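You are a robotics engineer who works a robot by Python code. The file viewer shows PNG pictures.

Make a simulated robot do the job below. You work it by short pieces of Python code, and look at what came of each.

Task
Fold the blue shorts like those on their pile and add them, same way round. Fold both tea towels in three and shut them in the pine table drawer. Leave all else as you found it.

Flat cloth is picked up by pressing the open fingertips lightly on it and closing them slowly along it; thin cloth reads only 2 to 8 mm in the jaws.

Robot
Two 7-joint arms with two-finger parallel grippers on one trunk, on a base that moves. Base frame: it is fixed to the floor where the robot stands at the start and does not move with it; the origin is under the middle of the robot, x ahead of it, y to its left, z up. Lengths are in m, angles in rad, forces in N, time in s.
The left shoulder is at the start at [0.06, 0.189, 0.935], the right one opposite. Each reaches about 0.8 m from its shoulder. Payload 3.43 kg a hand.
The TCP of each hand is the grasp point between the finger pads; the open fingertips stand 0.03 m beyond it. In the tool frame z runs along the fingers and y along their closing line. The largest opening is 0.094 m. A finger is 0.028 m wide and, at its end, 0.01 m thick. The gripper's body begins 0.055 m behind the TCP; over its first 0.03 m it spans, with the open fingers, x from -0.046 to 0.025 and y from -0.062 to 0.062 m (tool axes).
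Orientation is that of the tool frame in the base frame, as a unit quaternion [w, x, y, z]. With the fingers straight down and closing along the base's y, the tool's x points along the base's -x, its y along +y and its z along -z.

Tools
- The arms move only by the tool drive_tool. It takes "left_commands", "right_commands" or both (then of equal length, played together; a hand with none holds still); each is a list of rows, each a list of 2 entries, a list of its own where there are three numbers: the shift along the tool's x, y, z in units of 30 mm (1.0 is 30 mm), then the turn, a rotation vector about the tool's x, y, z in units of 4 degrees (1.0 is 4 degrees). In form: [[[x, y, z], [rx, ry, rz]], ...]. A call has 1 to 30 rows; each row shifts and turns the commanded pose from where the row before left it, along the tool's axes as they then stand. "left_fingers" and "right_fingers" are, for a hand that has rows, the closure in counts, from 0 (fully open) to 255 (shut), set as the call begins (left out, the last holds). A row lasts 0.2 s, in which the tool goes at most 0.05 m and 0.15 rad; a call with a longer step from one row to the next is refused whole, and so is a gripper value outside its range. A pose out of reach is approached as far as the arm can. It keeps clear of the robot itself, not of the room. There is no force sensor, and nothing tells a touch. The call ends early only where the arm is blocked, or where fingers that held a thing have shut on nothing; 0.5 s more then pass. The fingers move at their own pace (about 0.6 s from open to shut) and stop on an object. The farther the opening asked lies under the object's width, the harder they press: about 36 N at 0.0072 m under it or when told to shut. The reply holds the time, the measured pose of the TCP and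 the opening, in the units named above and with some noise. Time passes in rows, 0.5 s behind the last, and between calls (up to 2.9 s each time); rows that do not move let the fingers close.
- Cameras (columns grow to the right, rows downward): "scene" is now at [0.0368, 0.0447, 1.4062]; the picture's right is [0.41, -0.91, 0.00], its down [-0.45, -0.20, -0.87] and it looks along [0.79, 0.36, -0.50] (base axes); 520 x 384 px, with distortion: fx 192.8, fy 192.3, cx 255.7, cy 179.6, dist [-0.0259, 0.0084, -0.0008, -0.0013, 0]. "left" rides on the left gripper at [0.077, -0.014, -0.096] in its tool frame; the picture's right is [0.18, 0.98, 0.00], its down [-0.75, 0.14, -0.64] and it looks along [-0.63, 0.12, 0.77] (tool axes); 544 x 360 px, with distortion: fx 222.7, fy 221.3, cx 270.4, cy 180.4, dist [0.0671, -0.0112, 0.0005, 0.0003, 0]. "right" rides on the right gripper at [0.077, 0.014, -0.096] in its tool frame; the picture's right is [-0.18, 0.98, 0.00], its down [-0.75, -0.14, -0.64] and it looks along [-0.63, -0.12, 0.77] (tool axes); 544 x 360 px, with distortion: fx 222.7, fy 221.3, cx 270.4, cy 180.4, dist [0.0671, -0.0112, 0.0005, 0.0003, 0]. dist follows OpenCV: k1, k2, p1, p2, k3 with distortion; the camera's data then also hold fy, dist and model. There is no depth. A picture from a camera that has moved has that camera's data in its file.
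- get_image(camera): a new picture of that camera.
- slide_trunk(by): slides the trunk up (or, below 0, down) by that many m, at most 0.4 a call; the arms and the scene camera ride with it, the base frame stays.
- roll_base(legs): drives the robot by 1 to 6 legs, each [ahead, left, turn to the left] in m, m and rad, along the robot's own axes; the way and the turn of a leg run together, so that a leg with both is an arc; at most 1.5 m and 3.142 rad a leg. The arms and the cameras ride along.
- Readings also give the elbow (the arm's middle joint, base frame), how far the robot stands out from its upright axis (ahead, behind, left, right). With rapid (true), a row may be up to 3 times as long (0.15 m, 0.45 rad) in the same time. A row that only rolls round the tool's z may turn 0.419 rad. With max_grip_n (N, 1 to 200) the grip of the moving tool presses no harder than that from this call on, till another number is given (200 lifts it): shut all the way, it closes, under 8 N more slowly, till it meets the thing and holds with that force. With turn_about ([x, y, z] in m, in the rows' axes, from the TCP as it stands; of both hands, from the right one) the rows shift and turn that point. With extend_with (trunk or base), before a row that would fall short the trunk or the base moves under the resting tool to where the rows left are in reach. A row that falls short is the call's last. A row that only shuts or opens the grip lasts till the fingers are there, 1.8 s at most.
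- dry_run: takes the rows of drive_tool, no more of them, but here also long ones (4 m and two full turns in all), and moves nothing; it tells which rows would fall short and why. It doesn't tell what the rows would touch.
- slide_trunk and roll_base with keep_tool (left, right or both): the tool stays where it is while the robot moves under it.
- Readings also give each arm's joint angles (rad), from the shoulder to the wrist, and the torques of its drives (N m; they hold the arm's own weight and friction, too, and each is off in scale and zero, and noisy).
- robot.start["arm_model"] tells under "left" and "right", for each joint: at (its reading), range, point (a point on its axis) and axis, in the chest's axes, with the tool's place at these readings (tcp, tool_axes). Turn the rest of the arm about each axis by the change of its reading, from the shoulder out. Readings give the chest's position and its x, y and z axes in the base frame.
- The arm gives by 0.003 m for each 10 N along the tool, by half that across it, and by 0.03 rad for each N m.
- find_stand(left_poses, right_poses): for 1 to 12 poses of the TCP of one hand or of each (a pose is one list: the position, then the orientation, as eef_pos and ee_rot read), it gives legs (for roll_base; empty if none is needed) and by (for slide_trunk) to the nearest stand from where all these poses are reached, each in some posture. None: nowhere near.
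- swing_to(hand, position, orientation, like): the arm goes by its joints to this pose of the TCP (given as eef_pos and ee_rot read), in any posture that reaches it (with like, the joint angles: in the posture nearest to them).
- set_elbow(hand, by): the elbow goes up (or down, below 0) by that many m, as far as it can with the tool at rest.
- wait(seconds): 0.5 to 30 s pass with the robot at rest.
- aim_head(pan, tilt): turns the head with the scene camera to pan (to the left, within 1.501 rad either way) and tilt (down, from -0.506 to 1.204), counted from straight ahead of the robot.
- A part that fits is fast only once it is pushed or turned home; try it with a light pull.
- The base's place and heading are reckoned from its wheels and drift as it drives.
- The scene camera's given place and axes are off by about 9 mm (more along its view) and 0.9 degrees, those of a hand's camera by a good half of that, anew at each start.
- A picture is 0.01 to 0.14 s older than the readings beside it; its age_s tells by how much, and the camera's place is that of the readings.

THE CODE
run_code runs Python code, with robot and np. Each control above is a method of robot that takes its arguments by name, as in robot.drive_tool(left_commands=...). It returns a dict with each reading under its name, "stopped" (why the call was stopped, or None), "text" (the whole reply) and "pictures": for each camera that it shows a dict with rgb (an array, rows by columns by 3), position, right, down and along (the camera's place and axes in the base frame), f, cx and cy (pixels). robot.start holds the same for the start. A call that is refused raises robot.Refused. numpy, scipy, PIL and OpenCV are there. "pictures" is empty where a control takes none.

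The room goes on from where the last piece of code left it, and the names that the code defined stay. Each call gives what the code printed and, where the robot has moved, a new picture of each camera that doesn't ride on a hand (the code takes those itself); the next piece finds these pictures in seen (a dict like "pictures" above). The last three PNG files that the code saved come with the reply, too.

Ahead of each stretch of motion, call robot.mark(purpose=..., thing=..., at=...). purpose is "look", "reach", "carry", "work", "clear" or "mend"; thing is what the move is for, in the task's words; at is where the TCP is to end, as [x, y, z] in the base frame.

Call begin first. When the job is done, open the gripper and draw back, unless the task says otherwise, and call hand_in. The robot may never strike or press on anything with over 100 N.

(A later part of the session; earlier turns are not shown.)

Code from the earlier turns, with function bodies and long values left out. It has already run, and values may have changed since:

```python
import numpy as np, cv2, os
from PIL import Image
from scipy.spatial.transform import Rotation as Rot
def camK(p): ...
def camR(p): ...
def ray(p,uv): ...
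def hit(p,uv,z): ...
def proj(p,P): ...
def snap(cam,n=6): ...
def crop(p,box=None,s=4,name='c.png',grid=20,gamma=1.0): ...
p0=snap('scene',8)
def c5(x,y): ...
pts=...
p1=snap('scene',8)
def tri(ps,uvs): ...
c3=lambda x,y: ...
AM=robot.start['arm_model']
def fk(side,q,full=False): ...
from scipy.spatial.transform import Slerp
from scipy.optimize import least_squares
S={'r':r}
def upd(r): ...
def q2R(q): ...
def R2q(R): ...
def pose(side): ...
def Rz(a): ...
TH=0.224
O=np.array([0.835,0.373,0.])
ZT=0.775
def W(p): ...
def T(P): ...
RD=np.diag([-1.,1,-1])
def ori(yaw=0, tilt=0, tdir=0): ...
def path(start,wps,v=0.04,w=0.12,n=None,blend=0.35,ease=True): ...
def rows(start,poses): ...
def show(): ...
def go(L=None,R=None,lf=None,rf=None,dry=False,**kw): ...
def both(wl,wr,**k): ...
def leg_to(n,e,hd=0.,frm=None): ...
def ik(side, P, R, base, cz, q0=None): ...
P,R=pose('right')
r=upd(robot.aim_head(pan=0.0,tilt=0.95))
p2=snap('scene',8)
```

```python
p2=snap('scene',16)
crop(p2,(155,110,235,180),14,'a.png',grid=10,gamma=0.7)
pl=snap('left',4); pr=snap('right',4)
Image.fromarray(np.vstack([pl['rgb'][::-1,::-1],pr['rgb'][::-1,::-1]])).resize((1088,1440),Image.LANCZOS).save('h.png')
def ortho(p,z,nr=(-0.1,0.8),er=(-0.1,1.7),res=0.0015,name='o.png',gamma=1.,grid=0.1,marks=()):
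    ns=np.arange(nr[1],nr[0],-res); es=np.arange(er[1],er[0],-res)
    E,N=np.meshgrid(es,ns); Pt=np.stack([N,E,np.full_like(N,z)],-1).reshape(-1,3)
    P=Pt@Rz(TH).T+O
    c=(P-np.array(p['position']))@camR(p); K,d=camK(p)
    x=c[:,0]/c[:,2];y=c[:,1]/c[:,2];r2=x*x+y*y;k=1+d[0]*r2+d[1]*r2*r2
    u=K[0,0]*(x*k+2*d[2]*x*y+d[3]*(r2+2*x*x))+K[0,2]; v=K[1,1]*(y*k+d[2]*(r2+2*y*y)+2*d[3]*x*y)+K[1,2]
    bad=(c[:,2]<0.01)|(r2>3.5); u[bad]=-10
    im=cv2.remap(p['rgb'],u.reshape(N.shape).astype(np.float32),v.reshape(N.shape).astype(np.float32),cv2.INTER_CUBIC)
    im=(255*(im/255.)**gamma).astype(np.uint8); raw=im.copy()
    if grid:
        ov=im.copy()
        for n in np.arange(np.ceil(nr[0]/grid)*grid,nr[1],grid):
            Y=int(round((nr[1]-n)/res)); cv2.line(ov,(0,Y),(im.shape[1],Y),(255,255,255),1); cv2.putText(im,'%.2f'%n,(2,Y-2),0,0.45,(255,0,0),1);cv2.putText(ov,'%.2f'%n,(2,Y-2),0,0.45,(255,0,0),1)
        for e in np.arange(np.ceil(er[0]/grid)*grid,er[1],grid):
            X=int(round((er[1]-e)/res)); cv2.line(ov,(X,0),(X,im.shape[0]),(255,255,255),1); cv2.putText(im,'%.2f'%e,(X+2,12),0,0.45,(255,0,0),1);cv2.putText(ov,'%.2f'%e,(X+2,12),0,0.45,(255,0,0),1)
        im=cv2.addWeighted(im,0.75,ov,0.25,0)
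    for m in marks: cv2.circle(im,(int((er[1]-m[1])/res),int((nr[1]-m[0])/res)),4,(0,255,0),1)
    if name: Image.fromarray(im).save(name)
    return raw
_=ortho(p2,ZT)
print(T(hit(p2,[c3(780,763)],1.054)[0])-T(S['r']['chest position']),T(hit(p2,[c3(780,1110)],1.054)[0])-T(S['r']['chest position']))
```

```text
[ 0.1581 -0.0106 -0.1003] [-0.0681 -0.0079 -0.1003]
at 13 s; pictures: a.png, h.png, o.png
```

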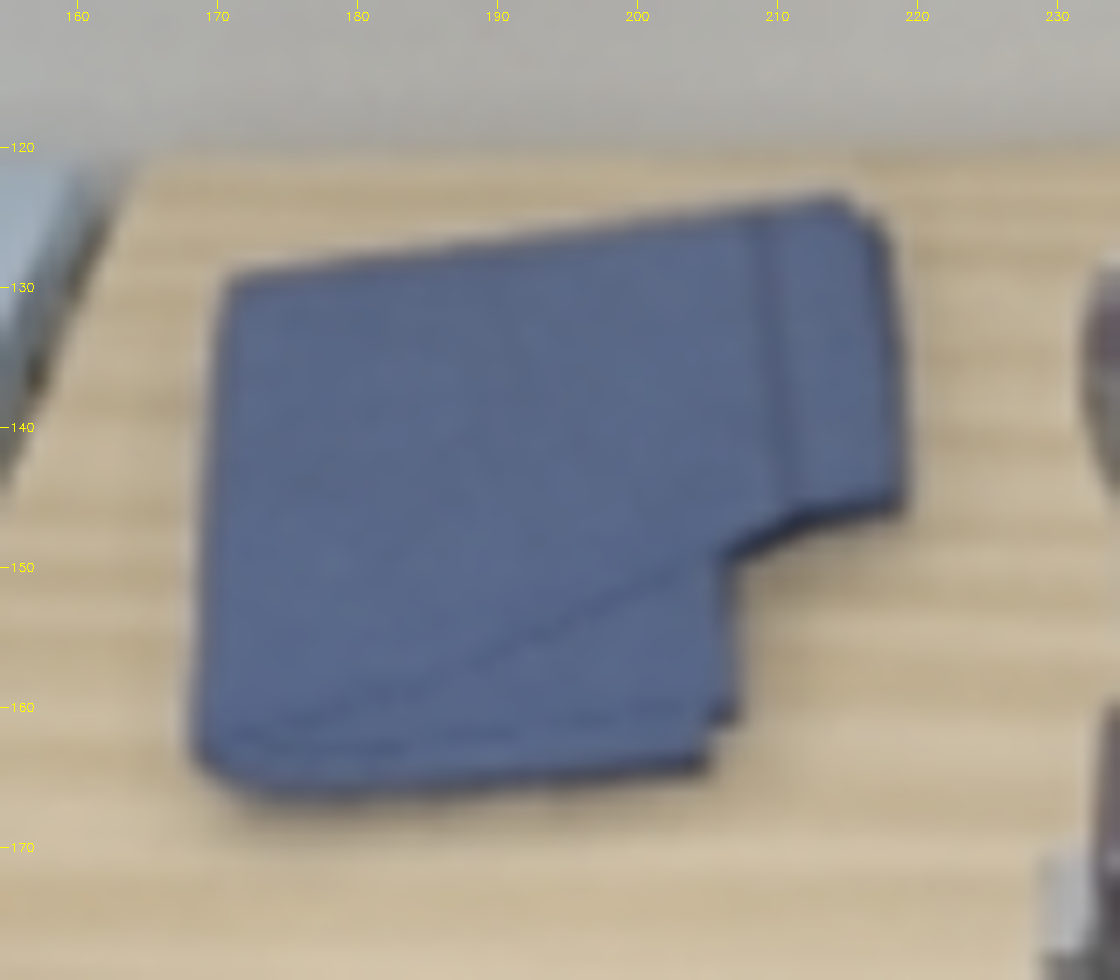

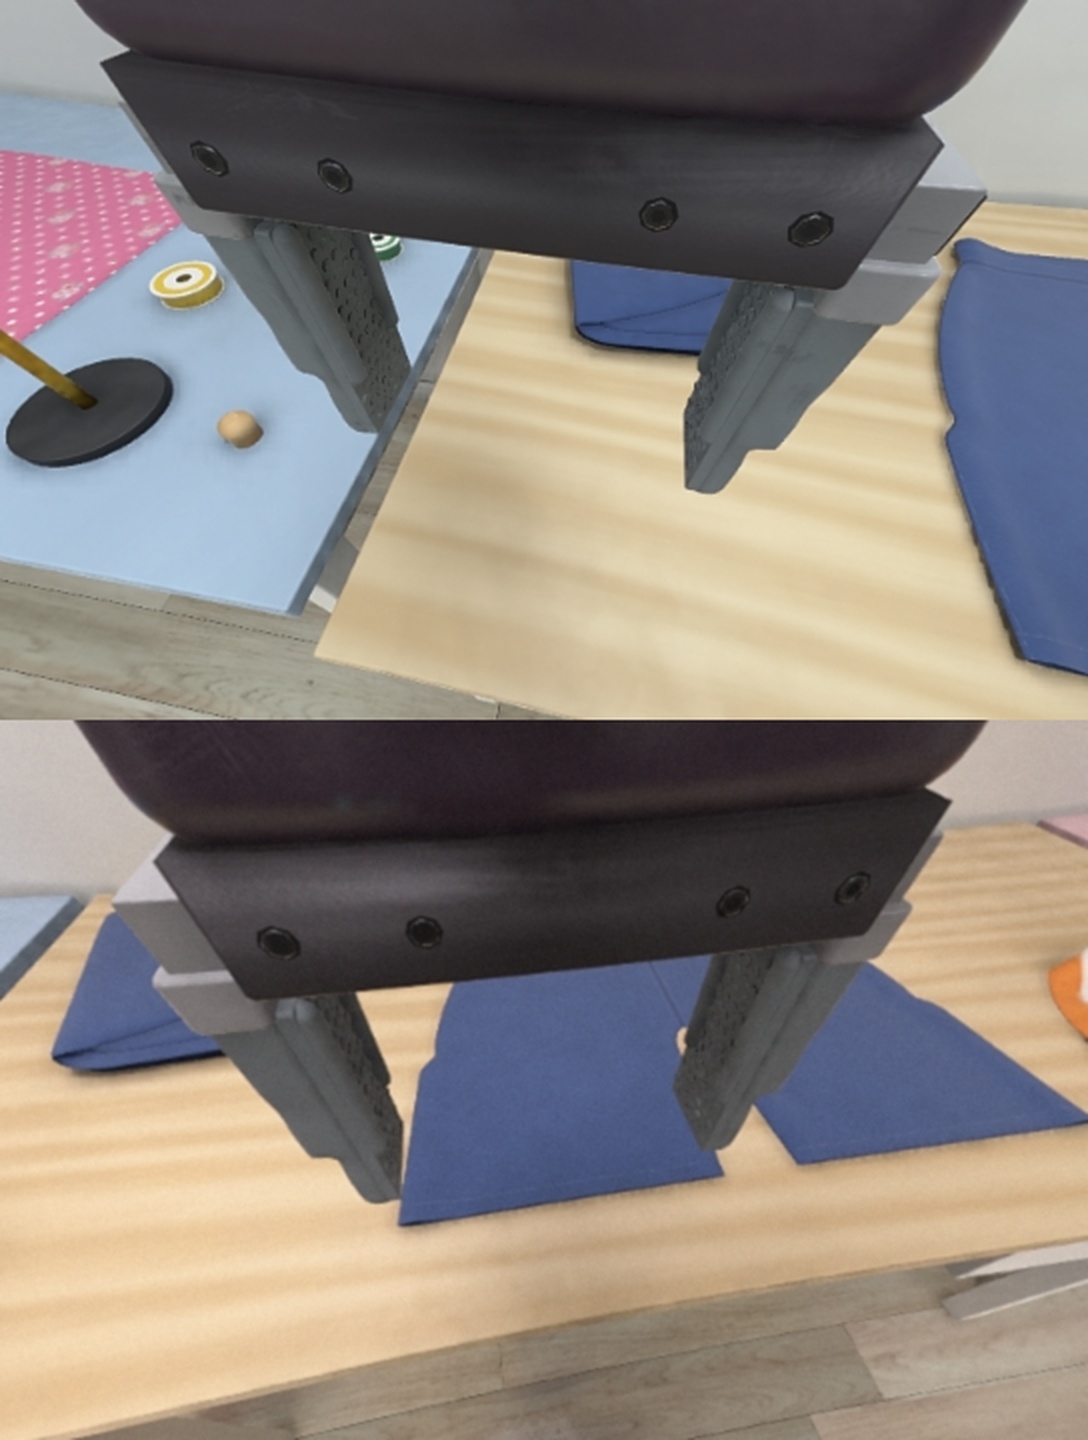

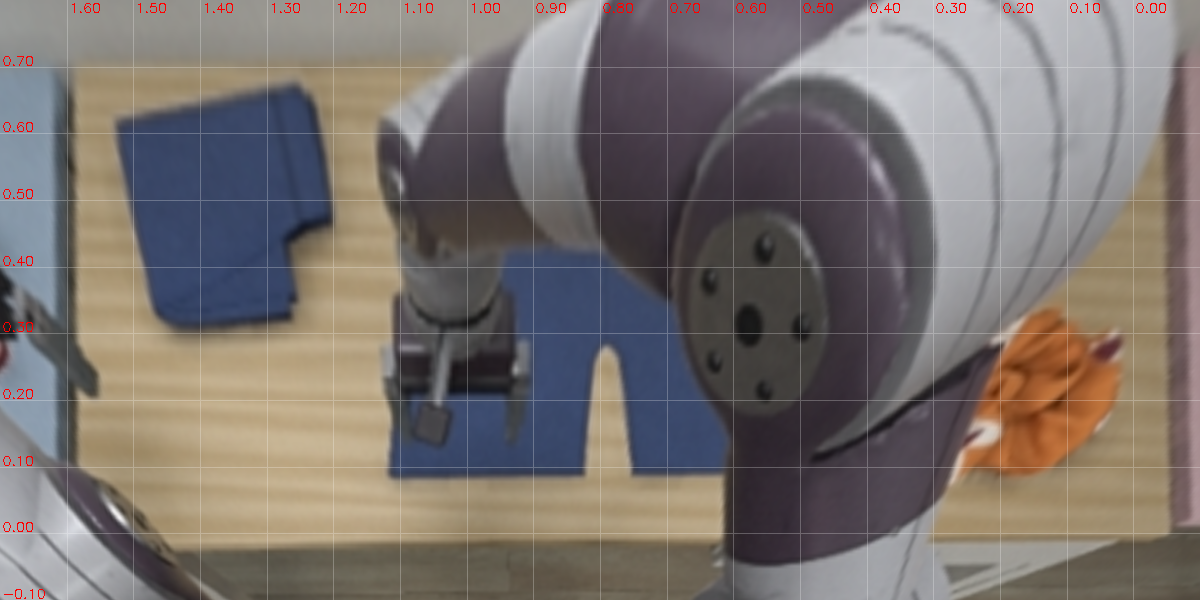

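```python
L,R=both([(W([0.22,1.30,0.99]),ori(10,35,10))],[(W([0.02,0.78,1.06]),ori(50)),(W([-0.06,0.52,1.0]),ori(100))])
print(len(L)); d=go(L,R,dry=True)
if 'every row' in d['text']:
    robot.mark(purpose='look',thing='pile of folded shorts, and the flat blue shorts',at=[float(x) for x in W([0.22,1.30,0.99])])
    go(L,R); show()
    p3=snap('scene',10); pl3=snap('left',6); pr3=snap('right',6)
    def hv(p,name='h.png',s=2.5,gamma=1.0):
        im=(255*(p['rgb'][::-1,::-1]/255.)**gamma).astype(np.uint8)
        Image.fromarray(im).resize((int(544*s),int(360*s)),Image.LANCZOS).save(name)
    hv(pl3,'l.png',gamma=0.75); hv(pr3,'r.png'); _=ortho(p3,ZT)
```

```text
17
every row is in reach
left T [0.2187 1.2972 0.9917] z [ 0.57  0.1  -0.82] y [-0.17  0.98  0.  ] gap 0.094 q [0.236, 0.599, 0.342, 1.534, 0.538, 0.065, -0.588] tq [0.71, -14.36, -8.95, -4.24, -0.02, -0.72, 0.3]
right T [-0.0607  0.5184  1.0004] z [ 0.    0.01 -1.  ] y [-0.99 -0.17 -0.  ] gap 0.094 q [0.824, 0.356, 0.382, 1.74, 0.005, 0.668, -2.573] tq [0.09, -12.52, -8.78, -4.4, 0.02, -0.11, -0.06]
t 17.6 base T [-0.3802  0.9893] hd 0.002 chest z 1.1542 out [0.64, 0.25, 0.38, 0.57]
at 18 s; pictures: scene, l.png, r.png, o.png
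```

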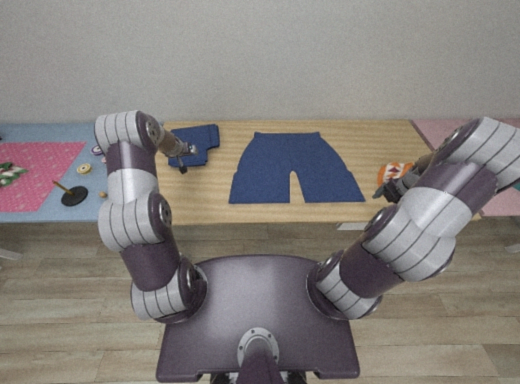

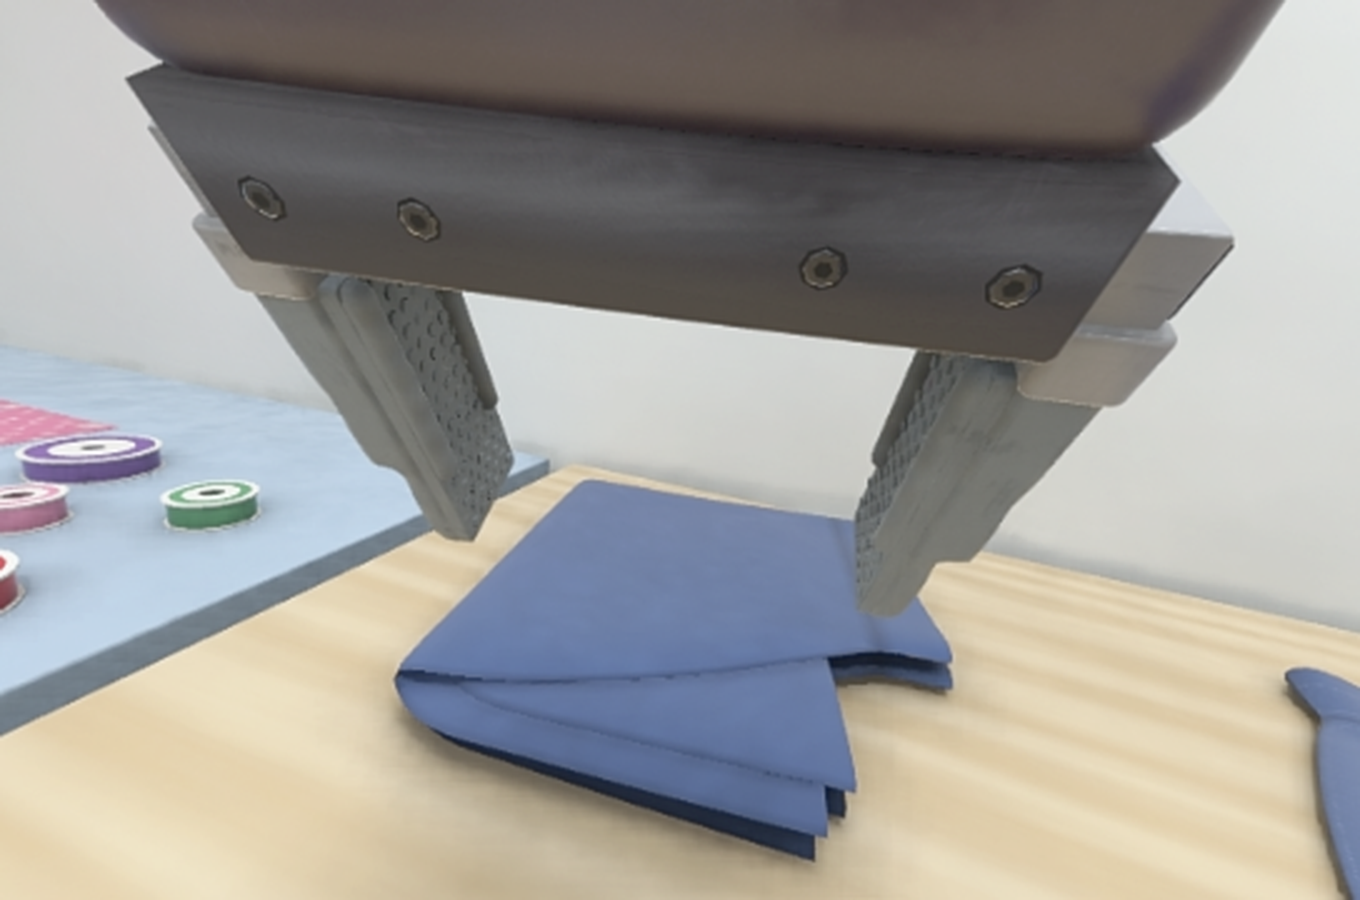

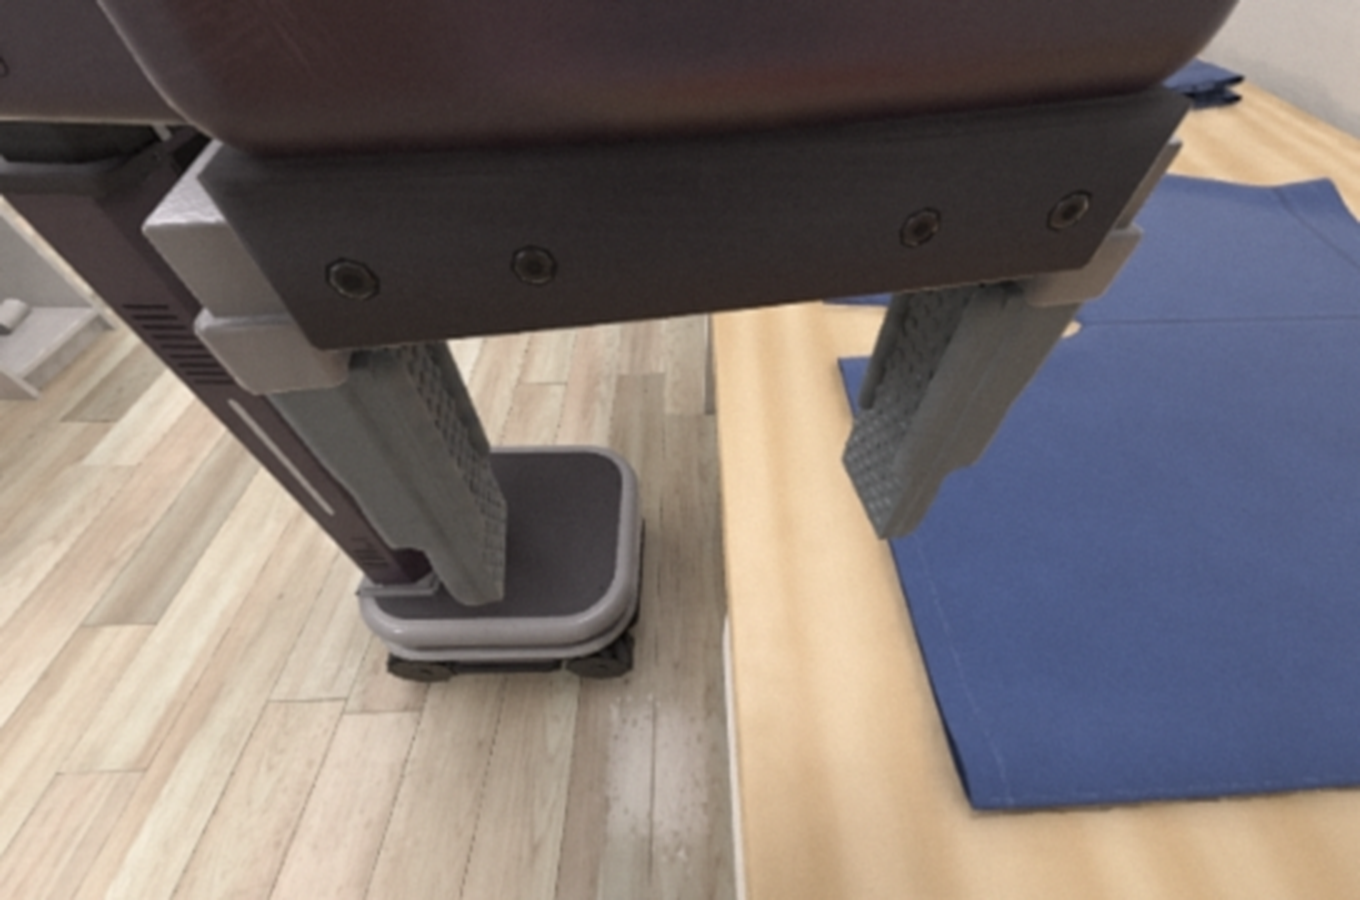

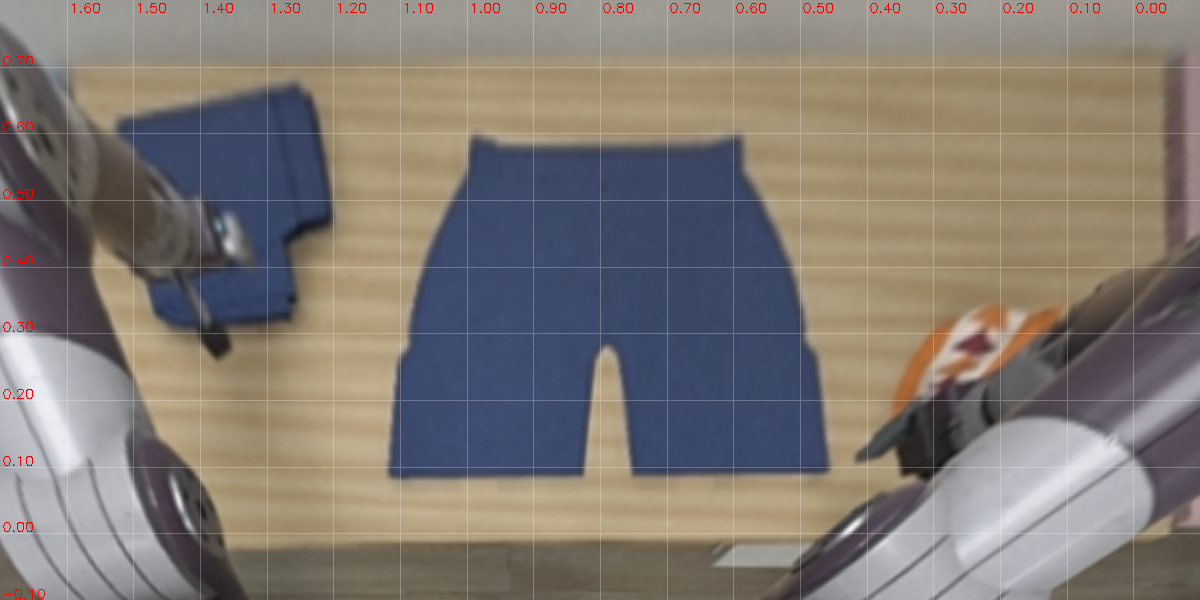

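```python
def fl(x,y,s=2.5): return [543-(x/s-.5),359-(y/s-.5)]
def hit_e(p,uv,e):
    v=ray(p,uv)@Rz(TH); o=T(p['position']); return o+v*((e-o[1])/v[:,1])[:,None]
print('cam r',T(pr3['position']))
for e in (0.74,0.80,0.87): print('deck under',e,hit_e(pr3,[fl(0,120),fl(180,122),fl(150,135),fl(100,195)],e))
print('mast',hit_e(pr3,[fl(140,205),fl(200,305),fl(400,550)],0.92))
print('base',T(hit(pr3,[fl(640,520),fl(620,600),fl(365,600)],0.2)))
def tt(ps,uvs):
    X,e=tri(ps,uvs); return T(X),np.round(e,2)
def o2uv(p,n,e,z): return proj(p,W([n,e,z]))[0]
print('hem R outer',tt([p3,pr3],[o2uv(p3,0.093,0.459,ZT),fl(975,808)]))
print('hem R inner',tt([p3,pr3],[o2uv(p3,0.088,0.752,ZT),fl(838,359)]))
print('waist L',tt([p3,pr3,pl3],[o2uv(p3,0.597,0.992,ZT),fl(1330,178),fl(1295,668)]))
print('pile waist near',tt([p2,pl3,pr3],[[218.8,145.5],fl(952,658),fl(1243,78)]))
print('pile far-left',tt([p2,pl3],[[170.5,129],fl(583,480)]))
print('pile near-left',tt([p2,pl3],[[168.3,162],fl(398,672)]))
print('pile legA',tt([p2,pl3],[[207,160.5],fl(856,790)]))
print('pile legB',tt([p2,pl3],[[205,163.5],fl(827,835)]))
print('notch',tt([p2,pl3],[[206.3,148.8],fl(828,657)]))
print('left hem L',tt([p3,pr],[o2uv(p3,0.085,1.117,ZT),fl(400,1224-720,2)]))
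print('left hem R',tt([p3,pr],[o2uv(p3,0.088,0.824,ZT),fl(723,1175-720,2)]))
print('R hem inner 2 hand views',tt([pr,pr3],[fl(800,1163-720,2),fl(838,359)]))
print('hemL two hands',tt([pl,pr],[fl(1022,660,2),fl(400,1224-720,2)]))
a=ortho(pr3,ZT,(-0.05,0.7),(0.35,1.15),0.001,'a.png',grid=0.05)
b=ortho(pl3,ZT+0.04,(0.25,0.75),(0.95,1.6),0.0008,'b.png',grid=0.05,gamma=0.8)
c=ortho(p3,ZT,(-0.05,0.7),(0.35,1.15),0.001,'c.png',grid=0.05,gamma=0.7)
```

```text
cam r [-0.0625  0.4402  1.0961]
deck under 0.74 [[-0.3738  0.74    0.9824]
 [-0.2948  0.74    0.9839]
 [-0.3124  0.74    0.9778]
 [-0.3575  0.74    0.9483]]
deck under 0.8 [[-0.436   0.8     0.9596]
 [-0.3413  0.8     0.9614]
 [-0.3624  0.8     0.9541]
 [-0.4165  0.8     0.9187]]
deck under 0.87 [[-0.5087  0.87    0.9331]
 [-0.3955  0.87    0.9352]
 [-0.4207  0.87    0.9265]
 [-0.4854  0.87    0.8842]]
mast [[-0.5097  0.92    0.8519]
 [-0.5273  0.92    0.753 ]
 [-0.5231  0.92    0.2725]]
base [[-0.1364  1.0174  0.2   ]
 [-0.1644  0.8568  0.2   ]
 [-0.5904  0.8679  0.2   ]]
hem R outer (array([0.069 , 0.4804, 0.8067]), array([1.25, 5.54]))
hem R inner (array([0.0619, 0.7642, 0.8165]), array([0.65, 1.64]))
waist L (array([0.5386, 0.9839, 0.8325]), array([1.7 , 5.08, 3.79]))
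pile waist near (array([0.5   , 1.1739, 0.8175]), array([10.01, 10.79, 40.21]))
pile far-left (array([0.5144, 1.4725, 0.8627]), array([0.28, 0.71]))
pile near-left (array([0.2545, 1.4115, 0.874 ]), array([0.44, 2.7 ]))
pile legA (array([0.2972, 1.2364, 0.8442]), array([0.75, 4.82]))
pile legB (array([0.2829, 1.2455, 0.8357]), array([0.49, 3.38]))
notch (array([0.3764, 1.252 , 0.8467]), array([0.63, 2.77]))
left hem L (array([0.0536, 1.1083, 0.8353]), array([0.35, 0.95]))
left hem R (array([0.0508, 0.8376, 0.8367]), array([0.7 , 1.81]))
R hem inner 2 hand views (array([0.0559, 0.7578, 0.82  ]), array([0.72, 0.71]))
hemL two hands (array([0.0542, 1.1125, 0.8242]), array([4.51, 3.51]))
at 18 s; pictures: a.png, b.png, c.png
```

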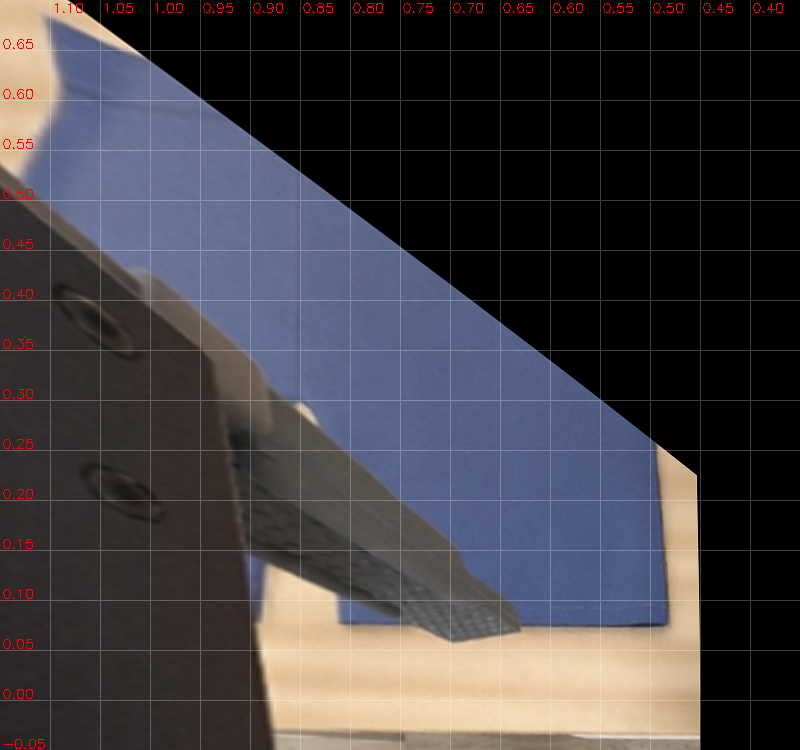

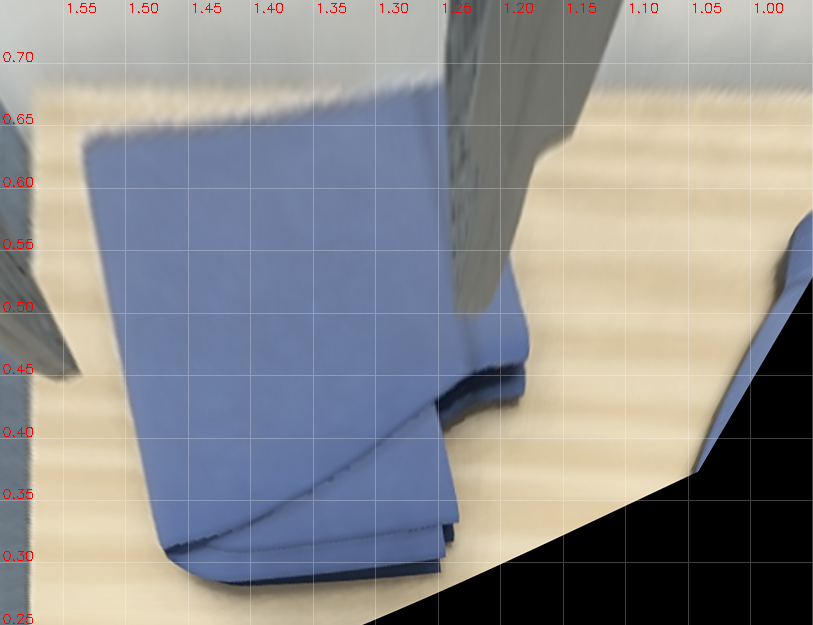

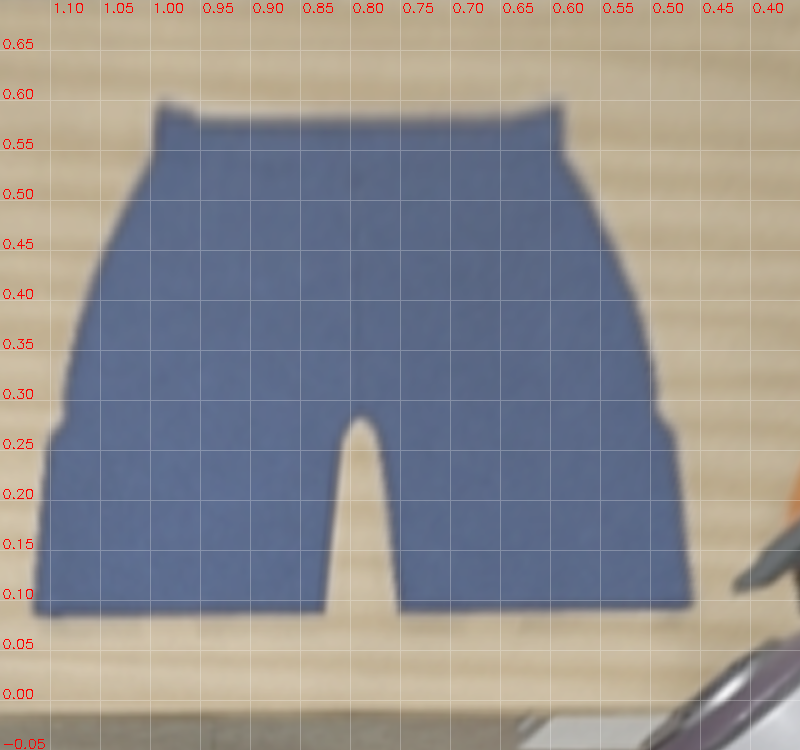

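```python
views={'p3':(p3,'scene'),'pl':(pl,'left'),'pr':(pr,'right'),'pl3':(pl3,'left'),'pr3':(pr3,'right')}
obs={
'hemRo':{'p3':o2uv(p3,0.092,0.457,ZT),'pr3':fl(975,808)},
'hemRi':{'p3':o2uv(p3,0.087,0.753,ZT),'pr3':fl(838,359),'pr':fl(800,1163-720,2)},
'hemLi':{'p3':o2uv(p3,0.087,0.826,ZT),'pr':fl(723,1175-720,2),'pr3':fl(826,303)},
'hemLo':{'p3':o2uv(p3,0.085,1.118,ZT),'pr':fl(400,1224-720,2),'pl':fl(1022,660,2)},
'waistL':{'p3':o2uv(p3,0.597,0.992,ZT),'pr3':fl(1330,178),'pl3':fl(1290,670),'pl':fl(957,240,2)},
'notchL':{'p3':o2uv(p3,0.283,1.085,ZT),'pl':fl(954,424,2),'pr':fl(436,1057-720,2)},
'pileFL':{'p3':[170.5,129],'pl3':fl(583,480)},
'pileNL':{'p3':[168.3,162],'pl3':fl(398,672),'pl':fl(577,328,2),'pr':fl(52,1053-720,2)},
}
def tiles(items,name='a.png',h=14,s=8):
    ts=[]
    for lab,p,uv in items:
        x,y=int(round(uv[0])),int(round(uv[1])); im=cv2.copyMakeBorder(p['rgb'],h,h+1,h,h+1,cv2.BORDER_CONSTANT)
        c=cv2.resize(im[y:y+2*h+1,x:x+2*h+1],None,fx=s,fy=s,interpolation=cv2.INTER_CUBIC)
        X,Y=int((uv[0]-x+h+.5)*s),int((uv[1]-y+h+.5)*s); cv2.drawMarker(c,(X,Y),(255,0,0),0,10,1); cv2.putText(c,lab,(2,12),0,0.45,(0,255,0),1); ts.append(c)
    while len(ts)%6: ts.append(np.zeros_like(ts[0]))
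    Image.fromarray(np.vstack([np.hstack(ts[i:i+6]) for i in range(0,len(ts),6)])).save(name)
tiles([(k+' '+v,views[v][0],uv) for k,d in obs.items() for v,uv in d.items()])
crop(p3,(40,130,140,225),10,'b.png',grid=10)
```

```text
at 18 s; pictures: a.png, b.png
```

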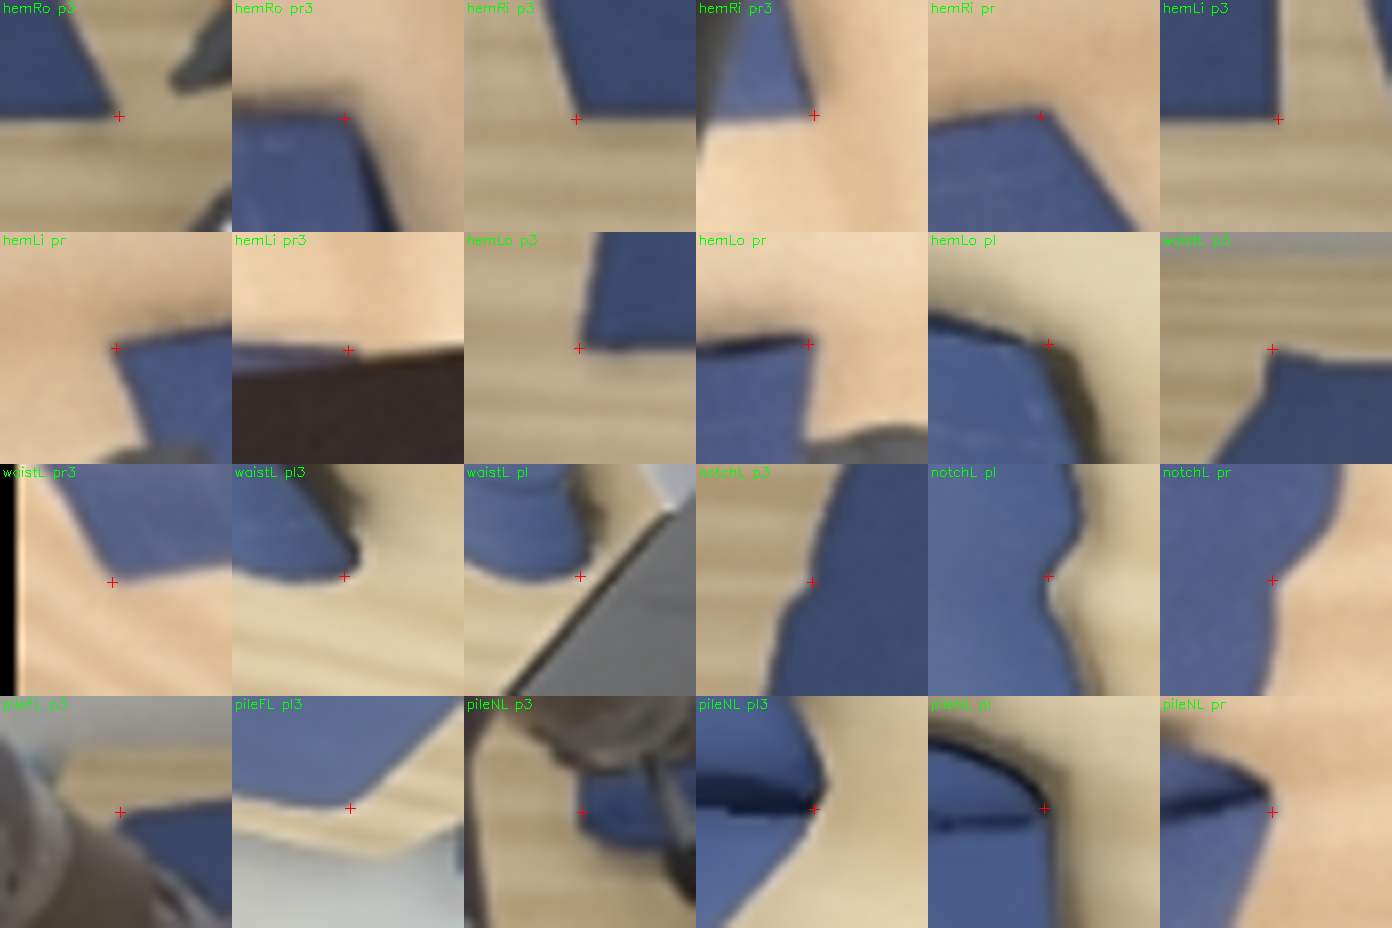

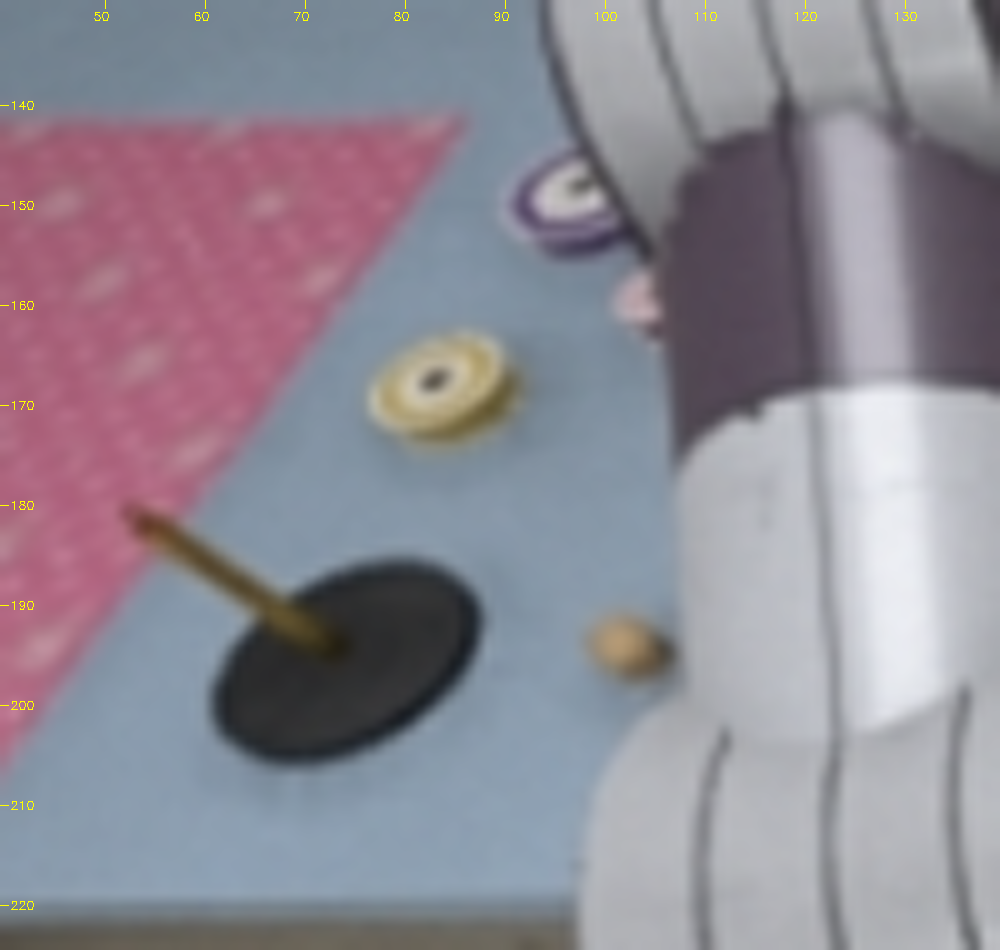

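```python
obs['yel']={'p3':[83,167.5],'pl':fl(184,279,2)}
obs['pur']={'p3':[97.5,148],'pl3':fl(91,448)}
obs['ball']={'p3':[102.3,194],'pl':fl(240,428,2)}
obs['stick']={'p3':[72.5,193.5],'pl':fl(85,401,2)}
obs['green']={'pl':fl(380,239,2),'pl3':fl(212,492)}
obs['hemRo']['pr3']=np.array(obs['hemRo']['pr3'])+[1,-1]; obs['hemRi']['pr']=np.array(obs['hemRi']['pr'])+[.5,-1]
obs['hemLi']['pr3']=np.array(obs['hemLi']['pr3'])+[2,0]; obs['hemLo']['pr']=np.array(obs['hemLo']['pr'])+[.7,-1]
obs['waistL']['pl3']=np.array(obs['waistL']['pl3'])+[.8,-.8]
obs['pileNL']['pl']=np.array(obs['pileNL']['pl'])+[0,1.2]
CAL={'scene':np.zeros(6),'left':np.zeros(6),'right':np.zeros(6)}
def corr(p,c):
    R=camR(p); q=dict(p); q['position']=np.array(p['position'])+R@c[:3]; R2=R@Rot.from_rotvec(c[3:]).as_matrix()
    q['right'],q['down'],q['along']=R2.T; return q
def ba(views,obs,extra=None,sig=0.7):
    names=list(obs); X0=np.array([tri([views[v][0] for v in obs[k]],[np.array(u) for u in obs[k].values()])[0] for k in names])
    cams=['scene','left','right']; sg={'scene':np.r_[0.005,0.005,0.008,[0.01]*3],'left':np.r_[[0.004]*3,[0.007]*3],'right':np.r_[[0.004]*3,[0.007]*3]}
    def f(x):
        c={n:x[6*i:6*i+6] for i,n in enumerate(cams)}; X=x[18:].reshape(-1,3); res=[c[n]/sg[n] for n in cams]
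        V={k:corr(v[0],c[v[1]]) for k,v in views.items()}
        for k,P in zip(names,X):
            for v,uv in obs[k].items(): res.append((proj(V[v],P)[0]-np.array(uv))/sig)
        if extra: res.append(extra(dict(zip(names,X)),V))
        return np.concatenate(res)
    s=least_squares(f,np.r_[np.zeros(18),X0.ravel()],loss='soft_l1',f_scale=1.5)
    C=np.linalg.inv(s.jac.T@s.jac); sd=np.sqrt(np.diag(C))[18:].reshape(-1,3)
    c={n:s.x[6*i:6*i+6] for i,n in enumerate(cams)}; X=dict(zip(names,s.x[18:].reshape(-1,3)))
    for n in cams: print(n,c[n])
    for i,k in enumerate(names): print(k,T(X[k]),sd[i].round(3),[round(float(np.linalg.norm(proj(corr(views[v][0],c[views[v][1]]),X[k])[0]-np.array(uv))),1) for v,uv in obs[k].items()])
    return c,X
ex=lambda X,V:np.array([(X[k][2]-X['hemRo'][2])/0.002 for k in ('hemRi','hemLi','hemLo')])
CAL,X=ba(views,obs,ex)
```

```text
scene [ 0.0017  0.0008 -0.021   0.0022  0.0008  0.0132]
left [-0.0026 -0.0003  0.0027 -0.018  -0.005  -0.0032]
right [-0.002   0.0004  0.0004 -0.0011  0.0041 -0.0107]
hemRo [0.0574 0.4784 0.8228] [0.002 0.002 0.004] [0.2, 0.1]
hemRi [0.0559 0.7591 0.8222] [0.001 0.001 0.004] [0.4, 0.2, 0.3]
hemLi [0.0561 0.8298 0.8221] [0.001 0.002 0.004] [0.4, 0.4, 0.6]
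hemLo [0.0575 1.1113 0.824 ] [0.002 0.003 0.004] [0.2, 0.2, 0.1]
waistL [0.5381 0.9841 0.8393] [0.003 0.003 0.004] [0.7, 0.2, 0.3, 0.5]
notchL [0.2468 1.0793 0.8234] [0.003 0.003 0.004] [0.5, 0.2, 0.4]
pileFL [0.5322 1.4773 0.8658] [0.012 0.011 0.007] [0.3, 0.1]
pileNL [0.2835 1.434  0.8512] [0.003 0.004 0.004] [1.0, 0.2, 0.5, 0.4]
yel [0.2474 1.8422 0.872 ] [0.018 0.044 0.029] [0.5, 0.2]
pur [0.4036 1.8564 0.852 ] [0.004 0.011 0.006] [0.4, 0.1]
ball [0.1174 1.7194 0.8236] [0.009 0.031 0.032] [0.1, 0.0]
stick [0.1073 1.8388 0.8491] [0.005 0.024 0.017] [0.2, 0.1]
green [0.3858 1.699  0.8516] [0.003 0.006 0.005] [0.1, 0.0]
at 18 s; pictures: none, as the robot has not moved
```

```python
ZT=0.817
_snap=snap
def snap(cam,n=6): return corr(_snap(cam,n),CAL[cam])
p3c=corr(p3,CAL['scene']); p2c=corr(p2,CAL['scene'])
_=ortho(p3c,0.821,(-0.1,0.7),(-0.1,1.65),0.00125,'o.png',grid=0.05,gamma=0.85)
def caps(side,q,base,cz):
    P,R,Ps,Ax=fk(side,q,True); Rc=Rz(base[2]); pc=np.array([base[0],base[1],cz]); f=lambda x:Rc@x+pc
    C=[(Ps[0],Ps[1],0.065),(Ps[1],Ps[2],0.06),(Ps[2],Ps[3],0.06),(Ps[3],Ps[4],0.055),(Ps[4],Ps[5],0.045),(Ps[5],P-0.09*R[:,2],0.042),
       (P+R@[-0.01,-0.035,-0.075],P+R@[-0.01,0.035,-0.075],0.04),(P-0.05*R[:,2],P+0.015*R[:,2],0.022),(P+R@[0.077,0,-0.1],P+R@[0.04,0,-0.13],0.025)]
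    return [(f(a),f(b),r) for a,b,r in C]
def clear(qL,qR,base,cz):
    t=np.linspace(0,1,7)[:,None]
    def pts(C): return np.vstack([a+(b-a)*t for a,b,r in C]),np.concatenate([[r]*7 for a,b,r in C])
    A,ra=pts(caps('left',qL,base,cz)); B,rb=pts(caps('right',qR,base,cz))
    d=(np.linalg.norm(A[:,None]-B[None],axis=2)-ra[:,None]-rb[None]).min()
    Q=(np.vstack([A[28:],B[28:]])-np.array([base[0],base[1],cz]))@Rz(base[2]); rq=np.r_[ra[28:],rb[28:]]
    dx=np.maximum(Q[:,0]-(0.16-0.9*np.minimum(abs(Q[:,1]),0.25)**2),0); dy=np.maximum(abs(Q[:,1])-0.26,0); dz=np.maximum(np.maximum(Q[:,2]+0.1,-0.18-Q[:,2]),0)
    return round(float(d),3),round(float((np.sqrt(dx**2+dy**2+dz**2)-rq).min()),3)
def chk(lab,base,cz,Lp,Rp,q0=(None,None)):
    b=(base[0],base[1],np.radians(base[2]))
    qL,a1,a2=ik('left',Lp[0],Lp[1],b,cz,q0[0]); qR,b1,b2=ik('right',Rp[0],Rp[1],b,cz,q0[1])
    print(lab,'L err %.3f %.2f'%(a1,a2),qL.round(2),'R err %.3f %.2f'%(b1,b2),qR.round(2),'clear',clear(qL,qR,b,cz)); return qL,qR
def tip(p,R,d=0.03): return (W(p)-R[:,2]*d,R)     # pose with the fingertip centre at table point p
for cz in (1.154,1.20):
  b0=(-0.20,0.62,0); b1=(-0.17,1.07,-19)
  q=chk('grasp',b0,cz,tip([0.505,0.62,0.825],ori(-10,25,-10)),tip([0.09,0.492,0.82],ori(90)))
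  q=chk('up   ',b0,cz,tip([0.505,0.69,0.96],ori(-10,35,-15)),tip([0.09,0.62,1.06],ori(90,10,0)),q)
  q=chk('up2  ',b1,cz,tip([0.505,0.90,0.96],ori(-29,35,-34)),tip([0.09,0.97,1.06],ori(71,10,-19)),q)
  q=chk('down ',b1,cz,tip([0.505,0.975,0.84],ori(-10,40,-45)),tip([0.09,1.10,0.835],ori(90,25,-70)),q)
```

```text
grasp L err 0.000 0.00 [-0.3   1.53 -0.01  0.53 -0.09  0.65  0.18] R err 0.000 0.00 [-0.26  0.27  0.97  1.9  -0.66  0.   -0.65] clear (0.128, 0.078)
up    L err 0.000 0.00 [-0.16  0.92  0.23  1.07  0.19  0.33 -0.17] R err 0.000 0.00 [-0.78 -0.22  0.54  2.   -0.19  0.71 -0.65] clear (0.052, 0.089)
up2   L err 0.000 0.00 [-0.18  0.88  0.25  1.12  0.16  0.29 -0.13] R err 0.000 0.00 [-0.79 -0.27  0.55  2.05 -0.19  0.7  -0.64] clear (0.057, 0.082)
down  L err 0.000 0.00 [ 0.02  0.81  1.12  0.38  1.02  0.35 -0.75] R err 0.000 0.00 [-1.28  0.66  0.67  1.41 -0.55  0.73 -0.15] clear (-0.045, -0.0)
grasp L err 0.002 0.00 [-0.3   1.85 -0.21  0.34 -0.08  0.73  0.17] R err 0.000 0.00 [-0.26  0.53  0.88  1.87  0.01 -0.14 -1.31] clear (0.124, 0.1)
up    L err 0.054 0.01 [-0.16  1.99 -0.45  0.05  0.07  0.96 -0.04] R err 0.000 0.00 [-0.78 -0.12  0.55  2.07 -0.24  0.53 -0.58] clear (0.047, 0.056)
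up2   L err 0.063 0.01 [-0.19  2.   -0.45  0.03  0.06  0.96 -0.01] R err 0.000 0.00 [-0.79 -0.16  0.56  2.12 -0.25  0.52 -0.57] clear (0.053, 0.047)
down  L err 0.059 0.09 [ 0.03  2.23 -0.45  0.03  0.47  0.84 -0.13] R err 0.000 0.00 [-1.28  0.83  0.61  1.38 -0.6   0.67 -0.09] clear (-0.081, -0.01)
at 18 s; pictures: o.png
```

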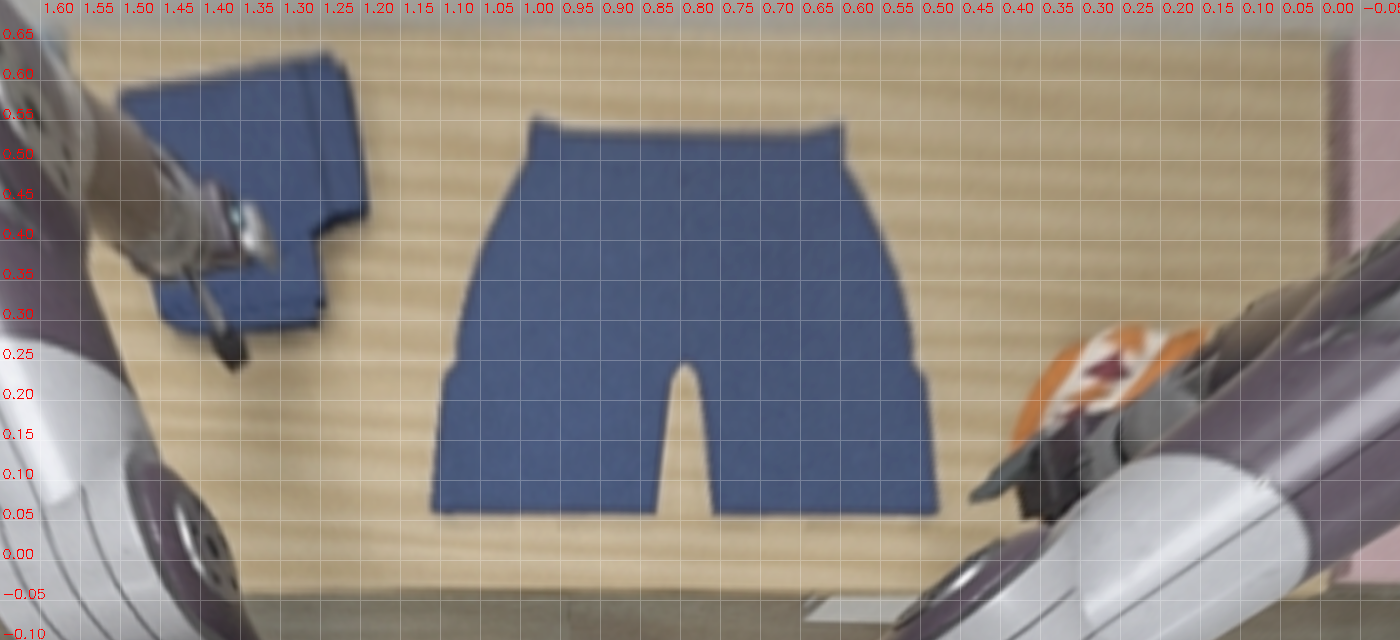

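```python
def bmap(b0,b1,p):
    d=Rz(np.radians(b1[2]-b0[2]))@(np.array(p,float)-[b0[0],b0[1],0]); return d+[b1[0],b1[1],0]
def rot_n(R,deg):  # turn about the table's n axis; + leans downward fingers toward +e
    return Rot.from_rotvec(Rz(TH)@[np.radians(deg),0,0]).as_matrix()@R
cz=1.154
for b0,b1 in [((-0.20,0.66,0),(-0.19,1.16,-21)),((-0.19,0.63,4),(-0.20,1.17,-19))]:
  print(b0,b1)
  uL=[0.505,0.675,0.945]; uR=[0.11,0.585,1.04]; dh=b1[2]-b0[2]
  print(bmap(b0,b1,uL),bmap(b0,b1,uR))
  q=chk('grasp',b0,cz,tip([0.505,0.62,0.825],ori(-10,28,-10)),tip([0.09,0.492,0.82],ori(90)))
  q=chk('up   ',b0,cz,tip(uL,ori(-10,35,-15)),tip(uR,ori(95,10,0)),q)
  q=chk('up2  ',b1,cz,tip(bmap(b0,b1,uL),ori(-10+dh,35,-15+dh)),tip(bmap(b0,b1,uR),ori(95+dh,10,dh)),q)
  for t in (0,20,35):
    chk('down %d'%t,b1,cz,tip([0.505,0.975,0.84],rot_n(ori(0,33,0),-30)),tip([0.09,1.10,0.835],rot_n(ori(90),-t)),q)
```

```text
(-0.2, 0.66, 0) (-0.19, 1.16, -21)
[0.4735 0.9214 0.945 ] [0.0725 0.9789 1.04  ]
grasp L err 0.000 0.00 [-0.37  1.59 -0.05  0.48 -0.15  0.64  0.3 ] R err 0.000 0.00 [-0.09  0.23  1.03  1.89 -0.74  0.   -0.74] clear (0.144, 0.087)
up    L err 0.000 0.00 [-0.26  1.02  0.14  1.04  0.    0.33  0.08] R err 0.000 0.00 [-0.5  -0.29  0.58  2.12 -0.15  0.59 -1.04] clear (0.094, 0.091)
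up2   L err 0.000 0.00 [-0.26  1.02  0.14  1.04  0.    0.33  0.08] R err 0.000 0.00 [-0.5  -0.29  0.58  2.12 -0.15  0.59 -1.04] clear (0.094, 0.091)
down 0 L err 0.000 0.00 [-0.13  1.02  0.87  0.37  0.71  0.17 -0.  ] R err 0.000 0.00 [-0.81  0.42  0.79  1.69  0.    0.25 -1.13] clear (0.028, 0.054)
down 20 L err 0.000 0.00 [-0.13  1.02  0.87  0.37  0.71  0.17 -0.  ] R err 0.000 0.00 [-1.01  0.54  0.75  1.51 -0.5   0.61 -0.48] clear (-0.02, 0.05)
down 35 L err 0.000 0.00 [-0.13  1.02  0.87  0.37  0.71  0.17 -0.  ] R err 0.000 0.00 [-1.12  0.75  0.63  1.4  -0.57  0.9  -0.34] clear (-0.052, 0.046)
(-0.19, 0.63, 4) (-0.2, 1.17, -19)
[0.4573 0.9399 0.945 ] [0.0586 1.0114 1.04  ]
grasp L err 0.000 0.00 [-0.4   1.51  0.03  0.56 -0.13  0.57  0.24] R err 0.000 0.00 [-0.15  0.35  0.85  2.07  0.01 -0.13 -1.35] clear (0.127, 0.066)
up    L err 0.000 0.00 [-0.28  0.98  0.21  1.01  0.09  0.33 -0.04] R err 0.000 0.00 [-0.57 -0.23  0.46  2.21 -0.19  0.57 -0.86] clear (0.081, 0.08)
up2   L err 0.000 0.00 [-0.28  0.98  0.21  1.01  0.09  0.33 -0.04] R err 0.000 0.00 [-0.57 -0.23  0.46  2.21 -0.19  0.57 -0.86] clear (0.081, 0.08)
down 0 L err 0.000 0.00 [-0.17  1.16  0.58  0.52  0.7   0.16  0.02] R err 0.000 0.00 [-0.74  0.48  0.67  1.78 -0.    0.21 -1.16] clear (0.027, 0.067)
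down 20 L err 0.000 0.00 [-0.17  1.16  0.58  0.52  0.7   0.16  0.02] R err 0.000 0.00 [-0.95  0.6   0.64  1.61 -0.54  0.57 -0.46] clear (-0.025, 0.062)
down 35 L err 0.000 0.00 [-0.17  1.16  0.58  0.52  0.7   0.16  0.02] R err 0.000 0.00 [-1.06  0.79  0.53  1.49 -0.6   0.86 -0.33] clear (-0.06, 0.06)
at 18 s; pictures: none, as the robot has not moved
```

```python
def mark(purpose,thing,p): robot.mark(purpose=purpose,thing=thing,at=[float(x) for x in p])
def cnt(g): return int(round(255*(1-g/0.094)))
RL=ori(-8,27,-8); RR=ori(90)
preL=tip([0.495,0.622,0.885],RL); preR=tip([0.095,0.495,0.885],RR)
mark('reach','blue shorts',preL[0])
upd(robot.roll_base(legs=[leg_to(-0.20,0.66,0)])); show()
L,R=both([tip([0.48,0.70,0.93],ori(-5,30,-5)),preL],[tip([0.10,0.42,0.95],RR),preR])
d=go(L,R,dry=True)
if 'every row' in d['text']:
    go(L,R,lf=cnt(0.062),rf=cnt(0.062)); show()
    p4=snap('scene',6); pl4=snap('left',4); pr4=snap('right',4)
    hv(pl4,'l.png',gamma=0.8); hv(pr4,'r.png',gamma=0.8); _=ortho(p4,0.821,(-0.1,0.7),(-0.1,1.65),0.00125,'o.png',grid=0.05,gamma=0.85)
```

```text
left T [0.3982 0.9632 0.9916] z [ 0.57  0.1  -0.82] y [-0.17  0.98  0.01] gap 0.094 q [0.237, 0.599, 0.34, 1.534, 0.538, 0.065, -0.586] tq [0.97, -15.43, -8.07, -4.12, 0.1, -0.83, 0.23]
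right T [0.1193 0.184  1.    ] z [-0.    0.01 -1.  ] y [-0.99 -0.17  0.  ] gap 0.094 q [0.824, 0.354, 0.382, 1.742, 0.005, 0.668, -2.573] tq [0.09, -13.4, -8.51, -3.92, 0.08, -0.1, -0.1]
t 20.5 base T [-0.2034  0.6499] hd -0.003 chest z 1.1544 out [0.64, 0.24, 0.38, 0.57]
every row is in reach
left T [0.4814 0.6249 0.9121] z [ 0.45 -0.07 -0.89] y [ 0.14  0.99 -0.  ] gap 0.062 q [-0.365, 1.388, -0.176, 0.908, -0.183, 0.571, 0.36] tq [0.88, -19.04, -9.81, -5.45, 0.01, -0.7, 0.2]
right T [0.0943 0.495  0.9157] z [ 0. -0. -1.] y [-1. -0. -0.] gap 0.062 q [-0.134, 0.164, 0.71, 2.154, -0.009, 0.108, -1.429] tq [-0.06, -9.11, -6.59, -1.66, 0.07, -0.06, -0.08]
t 23.8 base T [-0.2034  0.6499] hd -0.003 chest z 1.1544 out [0.71, 0.24, 0.27, 0.27]
at 24 s; pictures: scene, l.png, r.png, o.png
```

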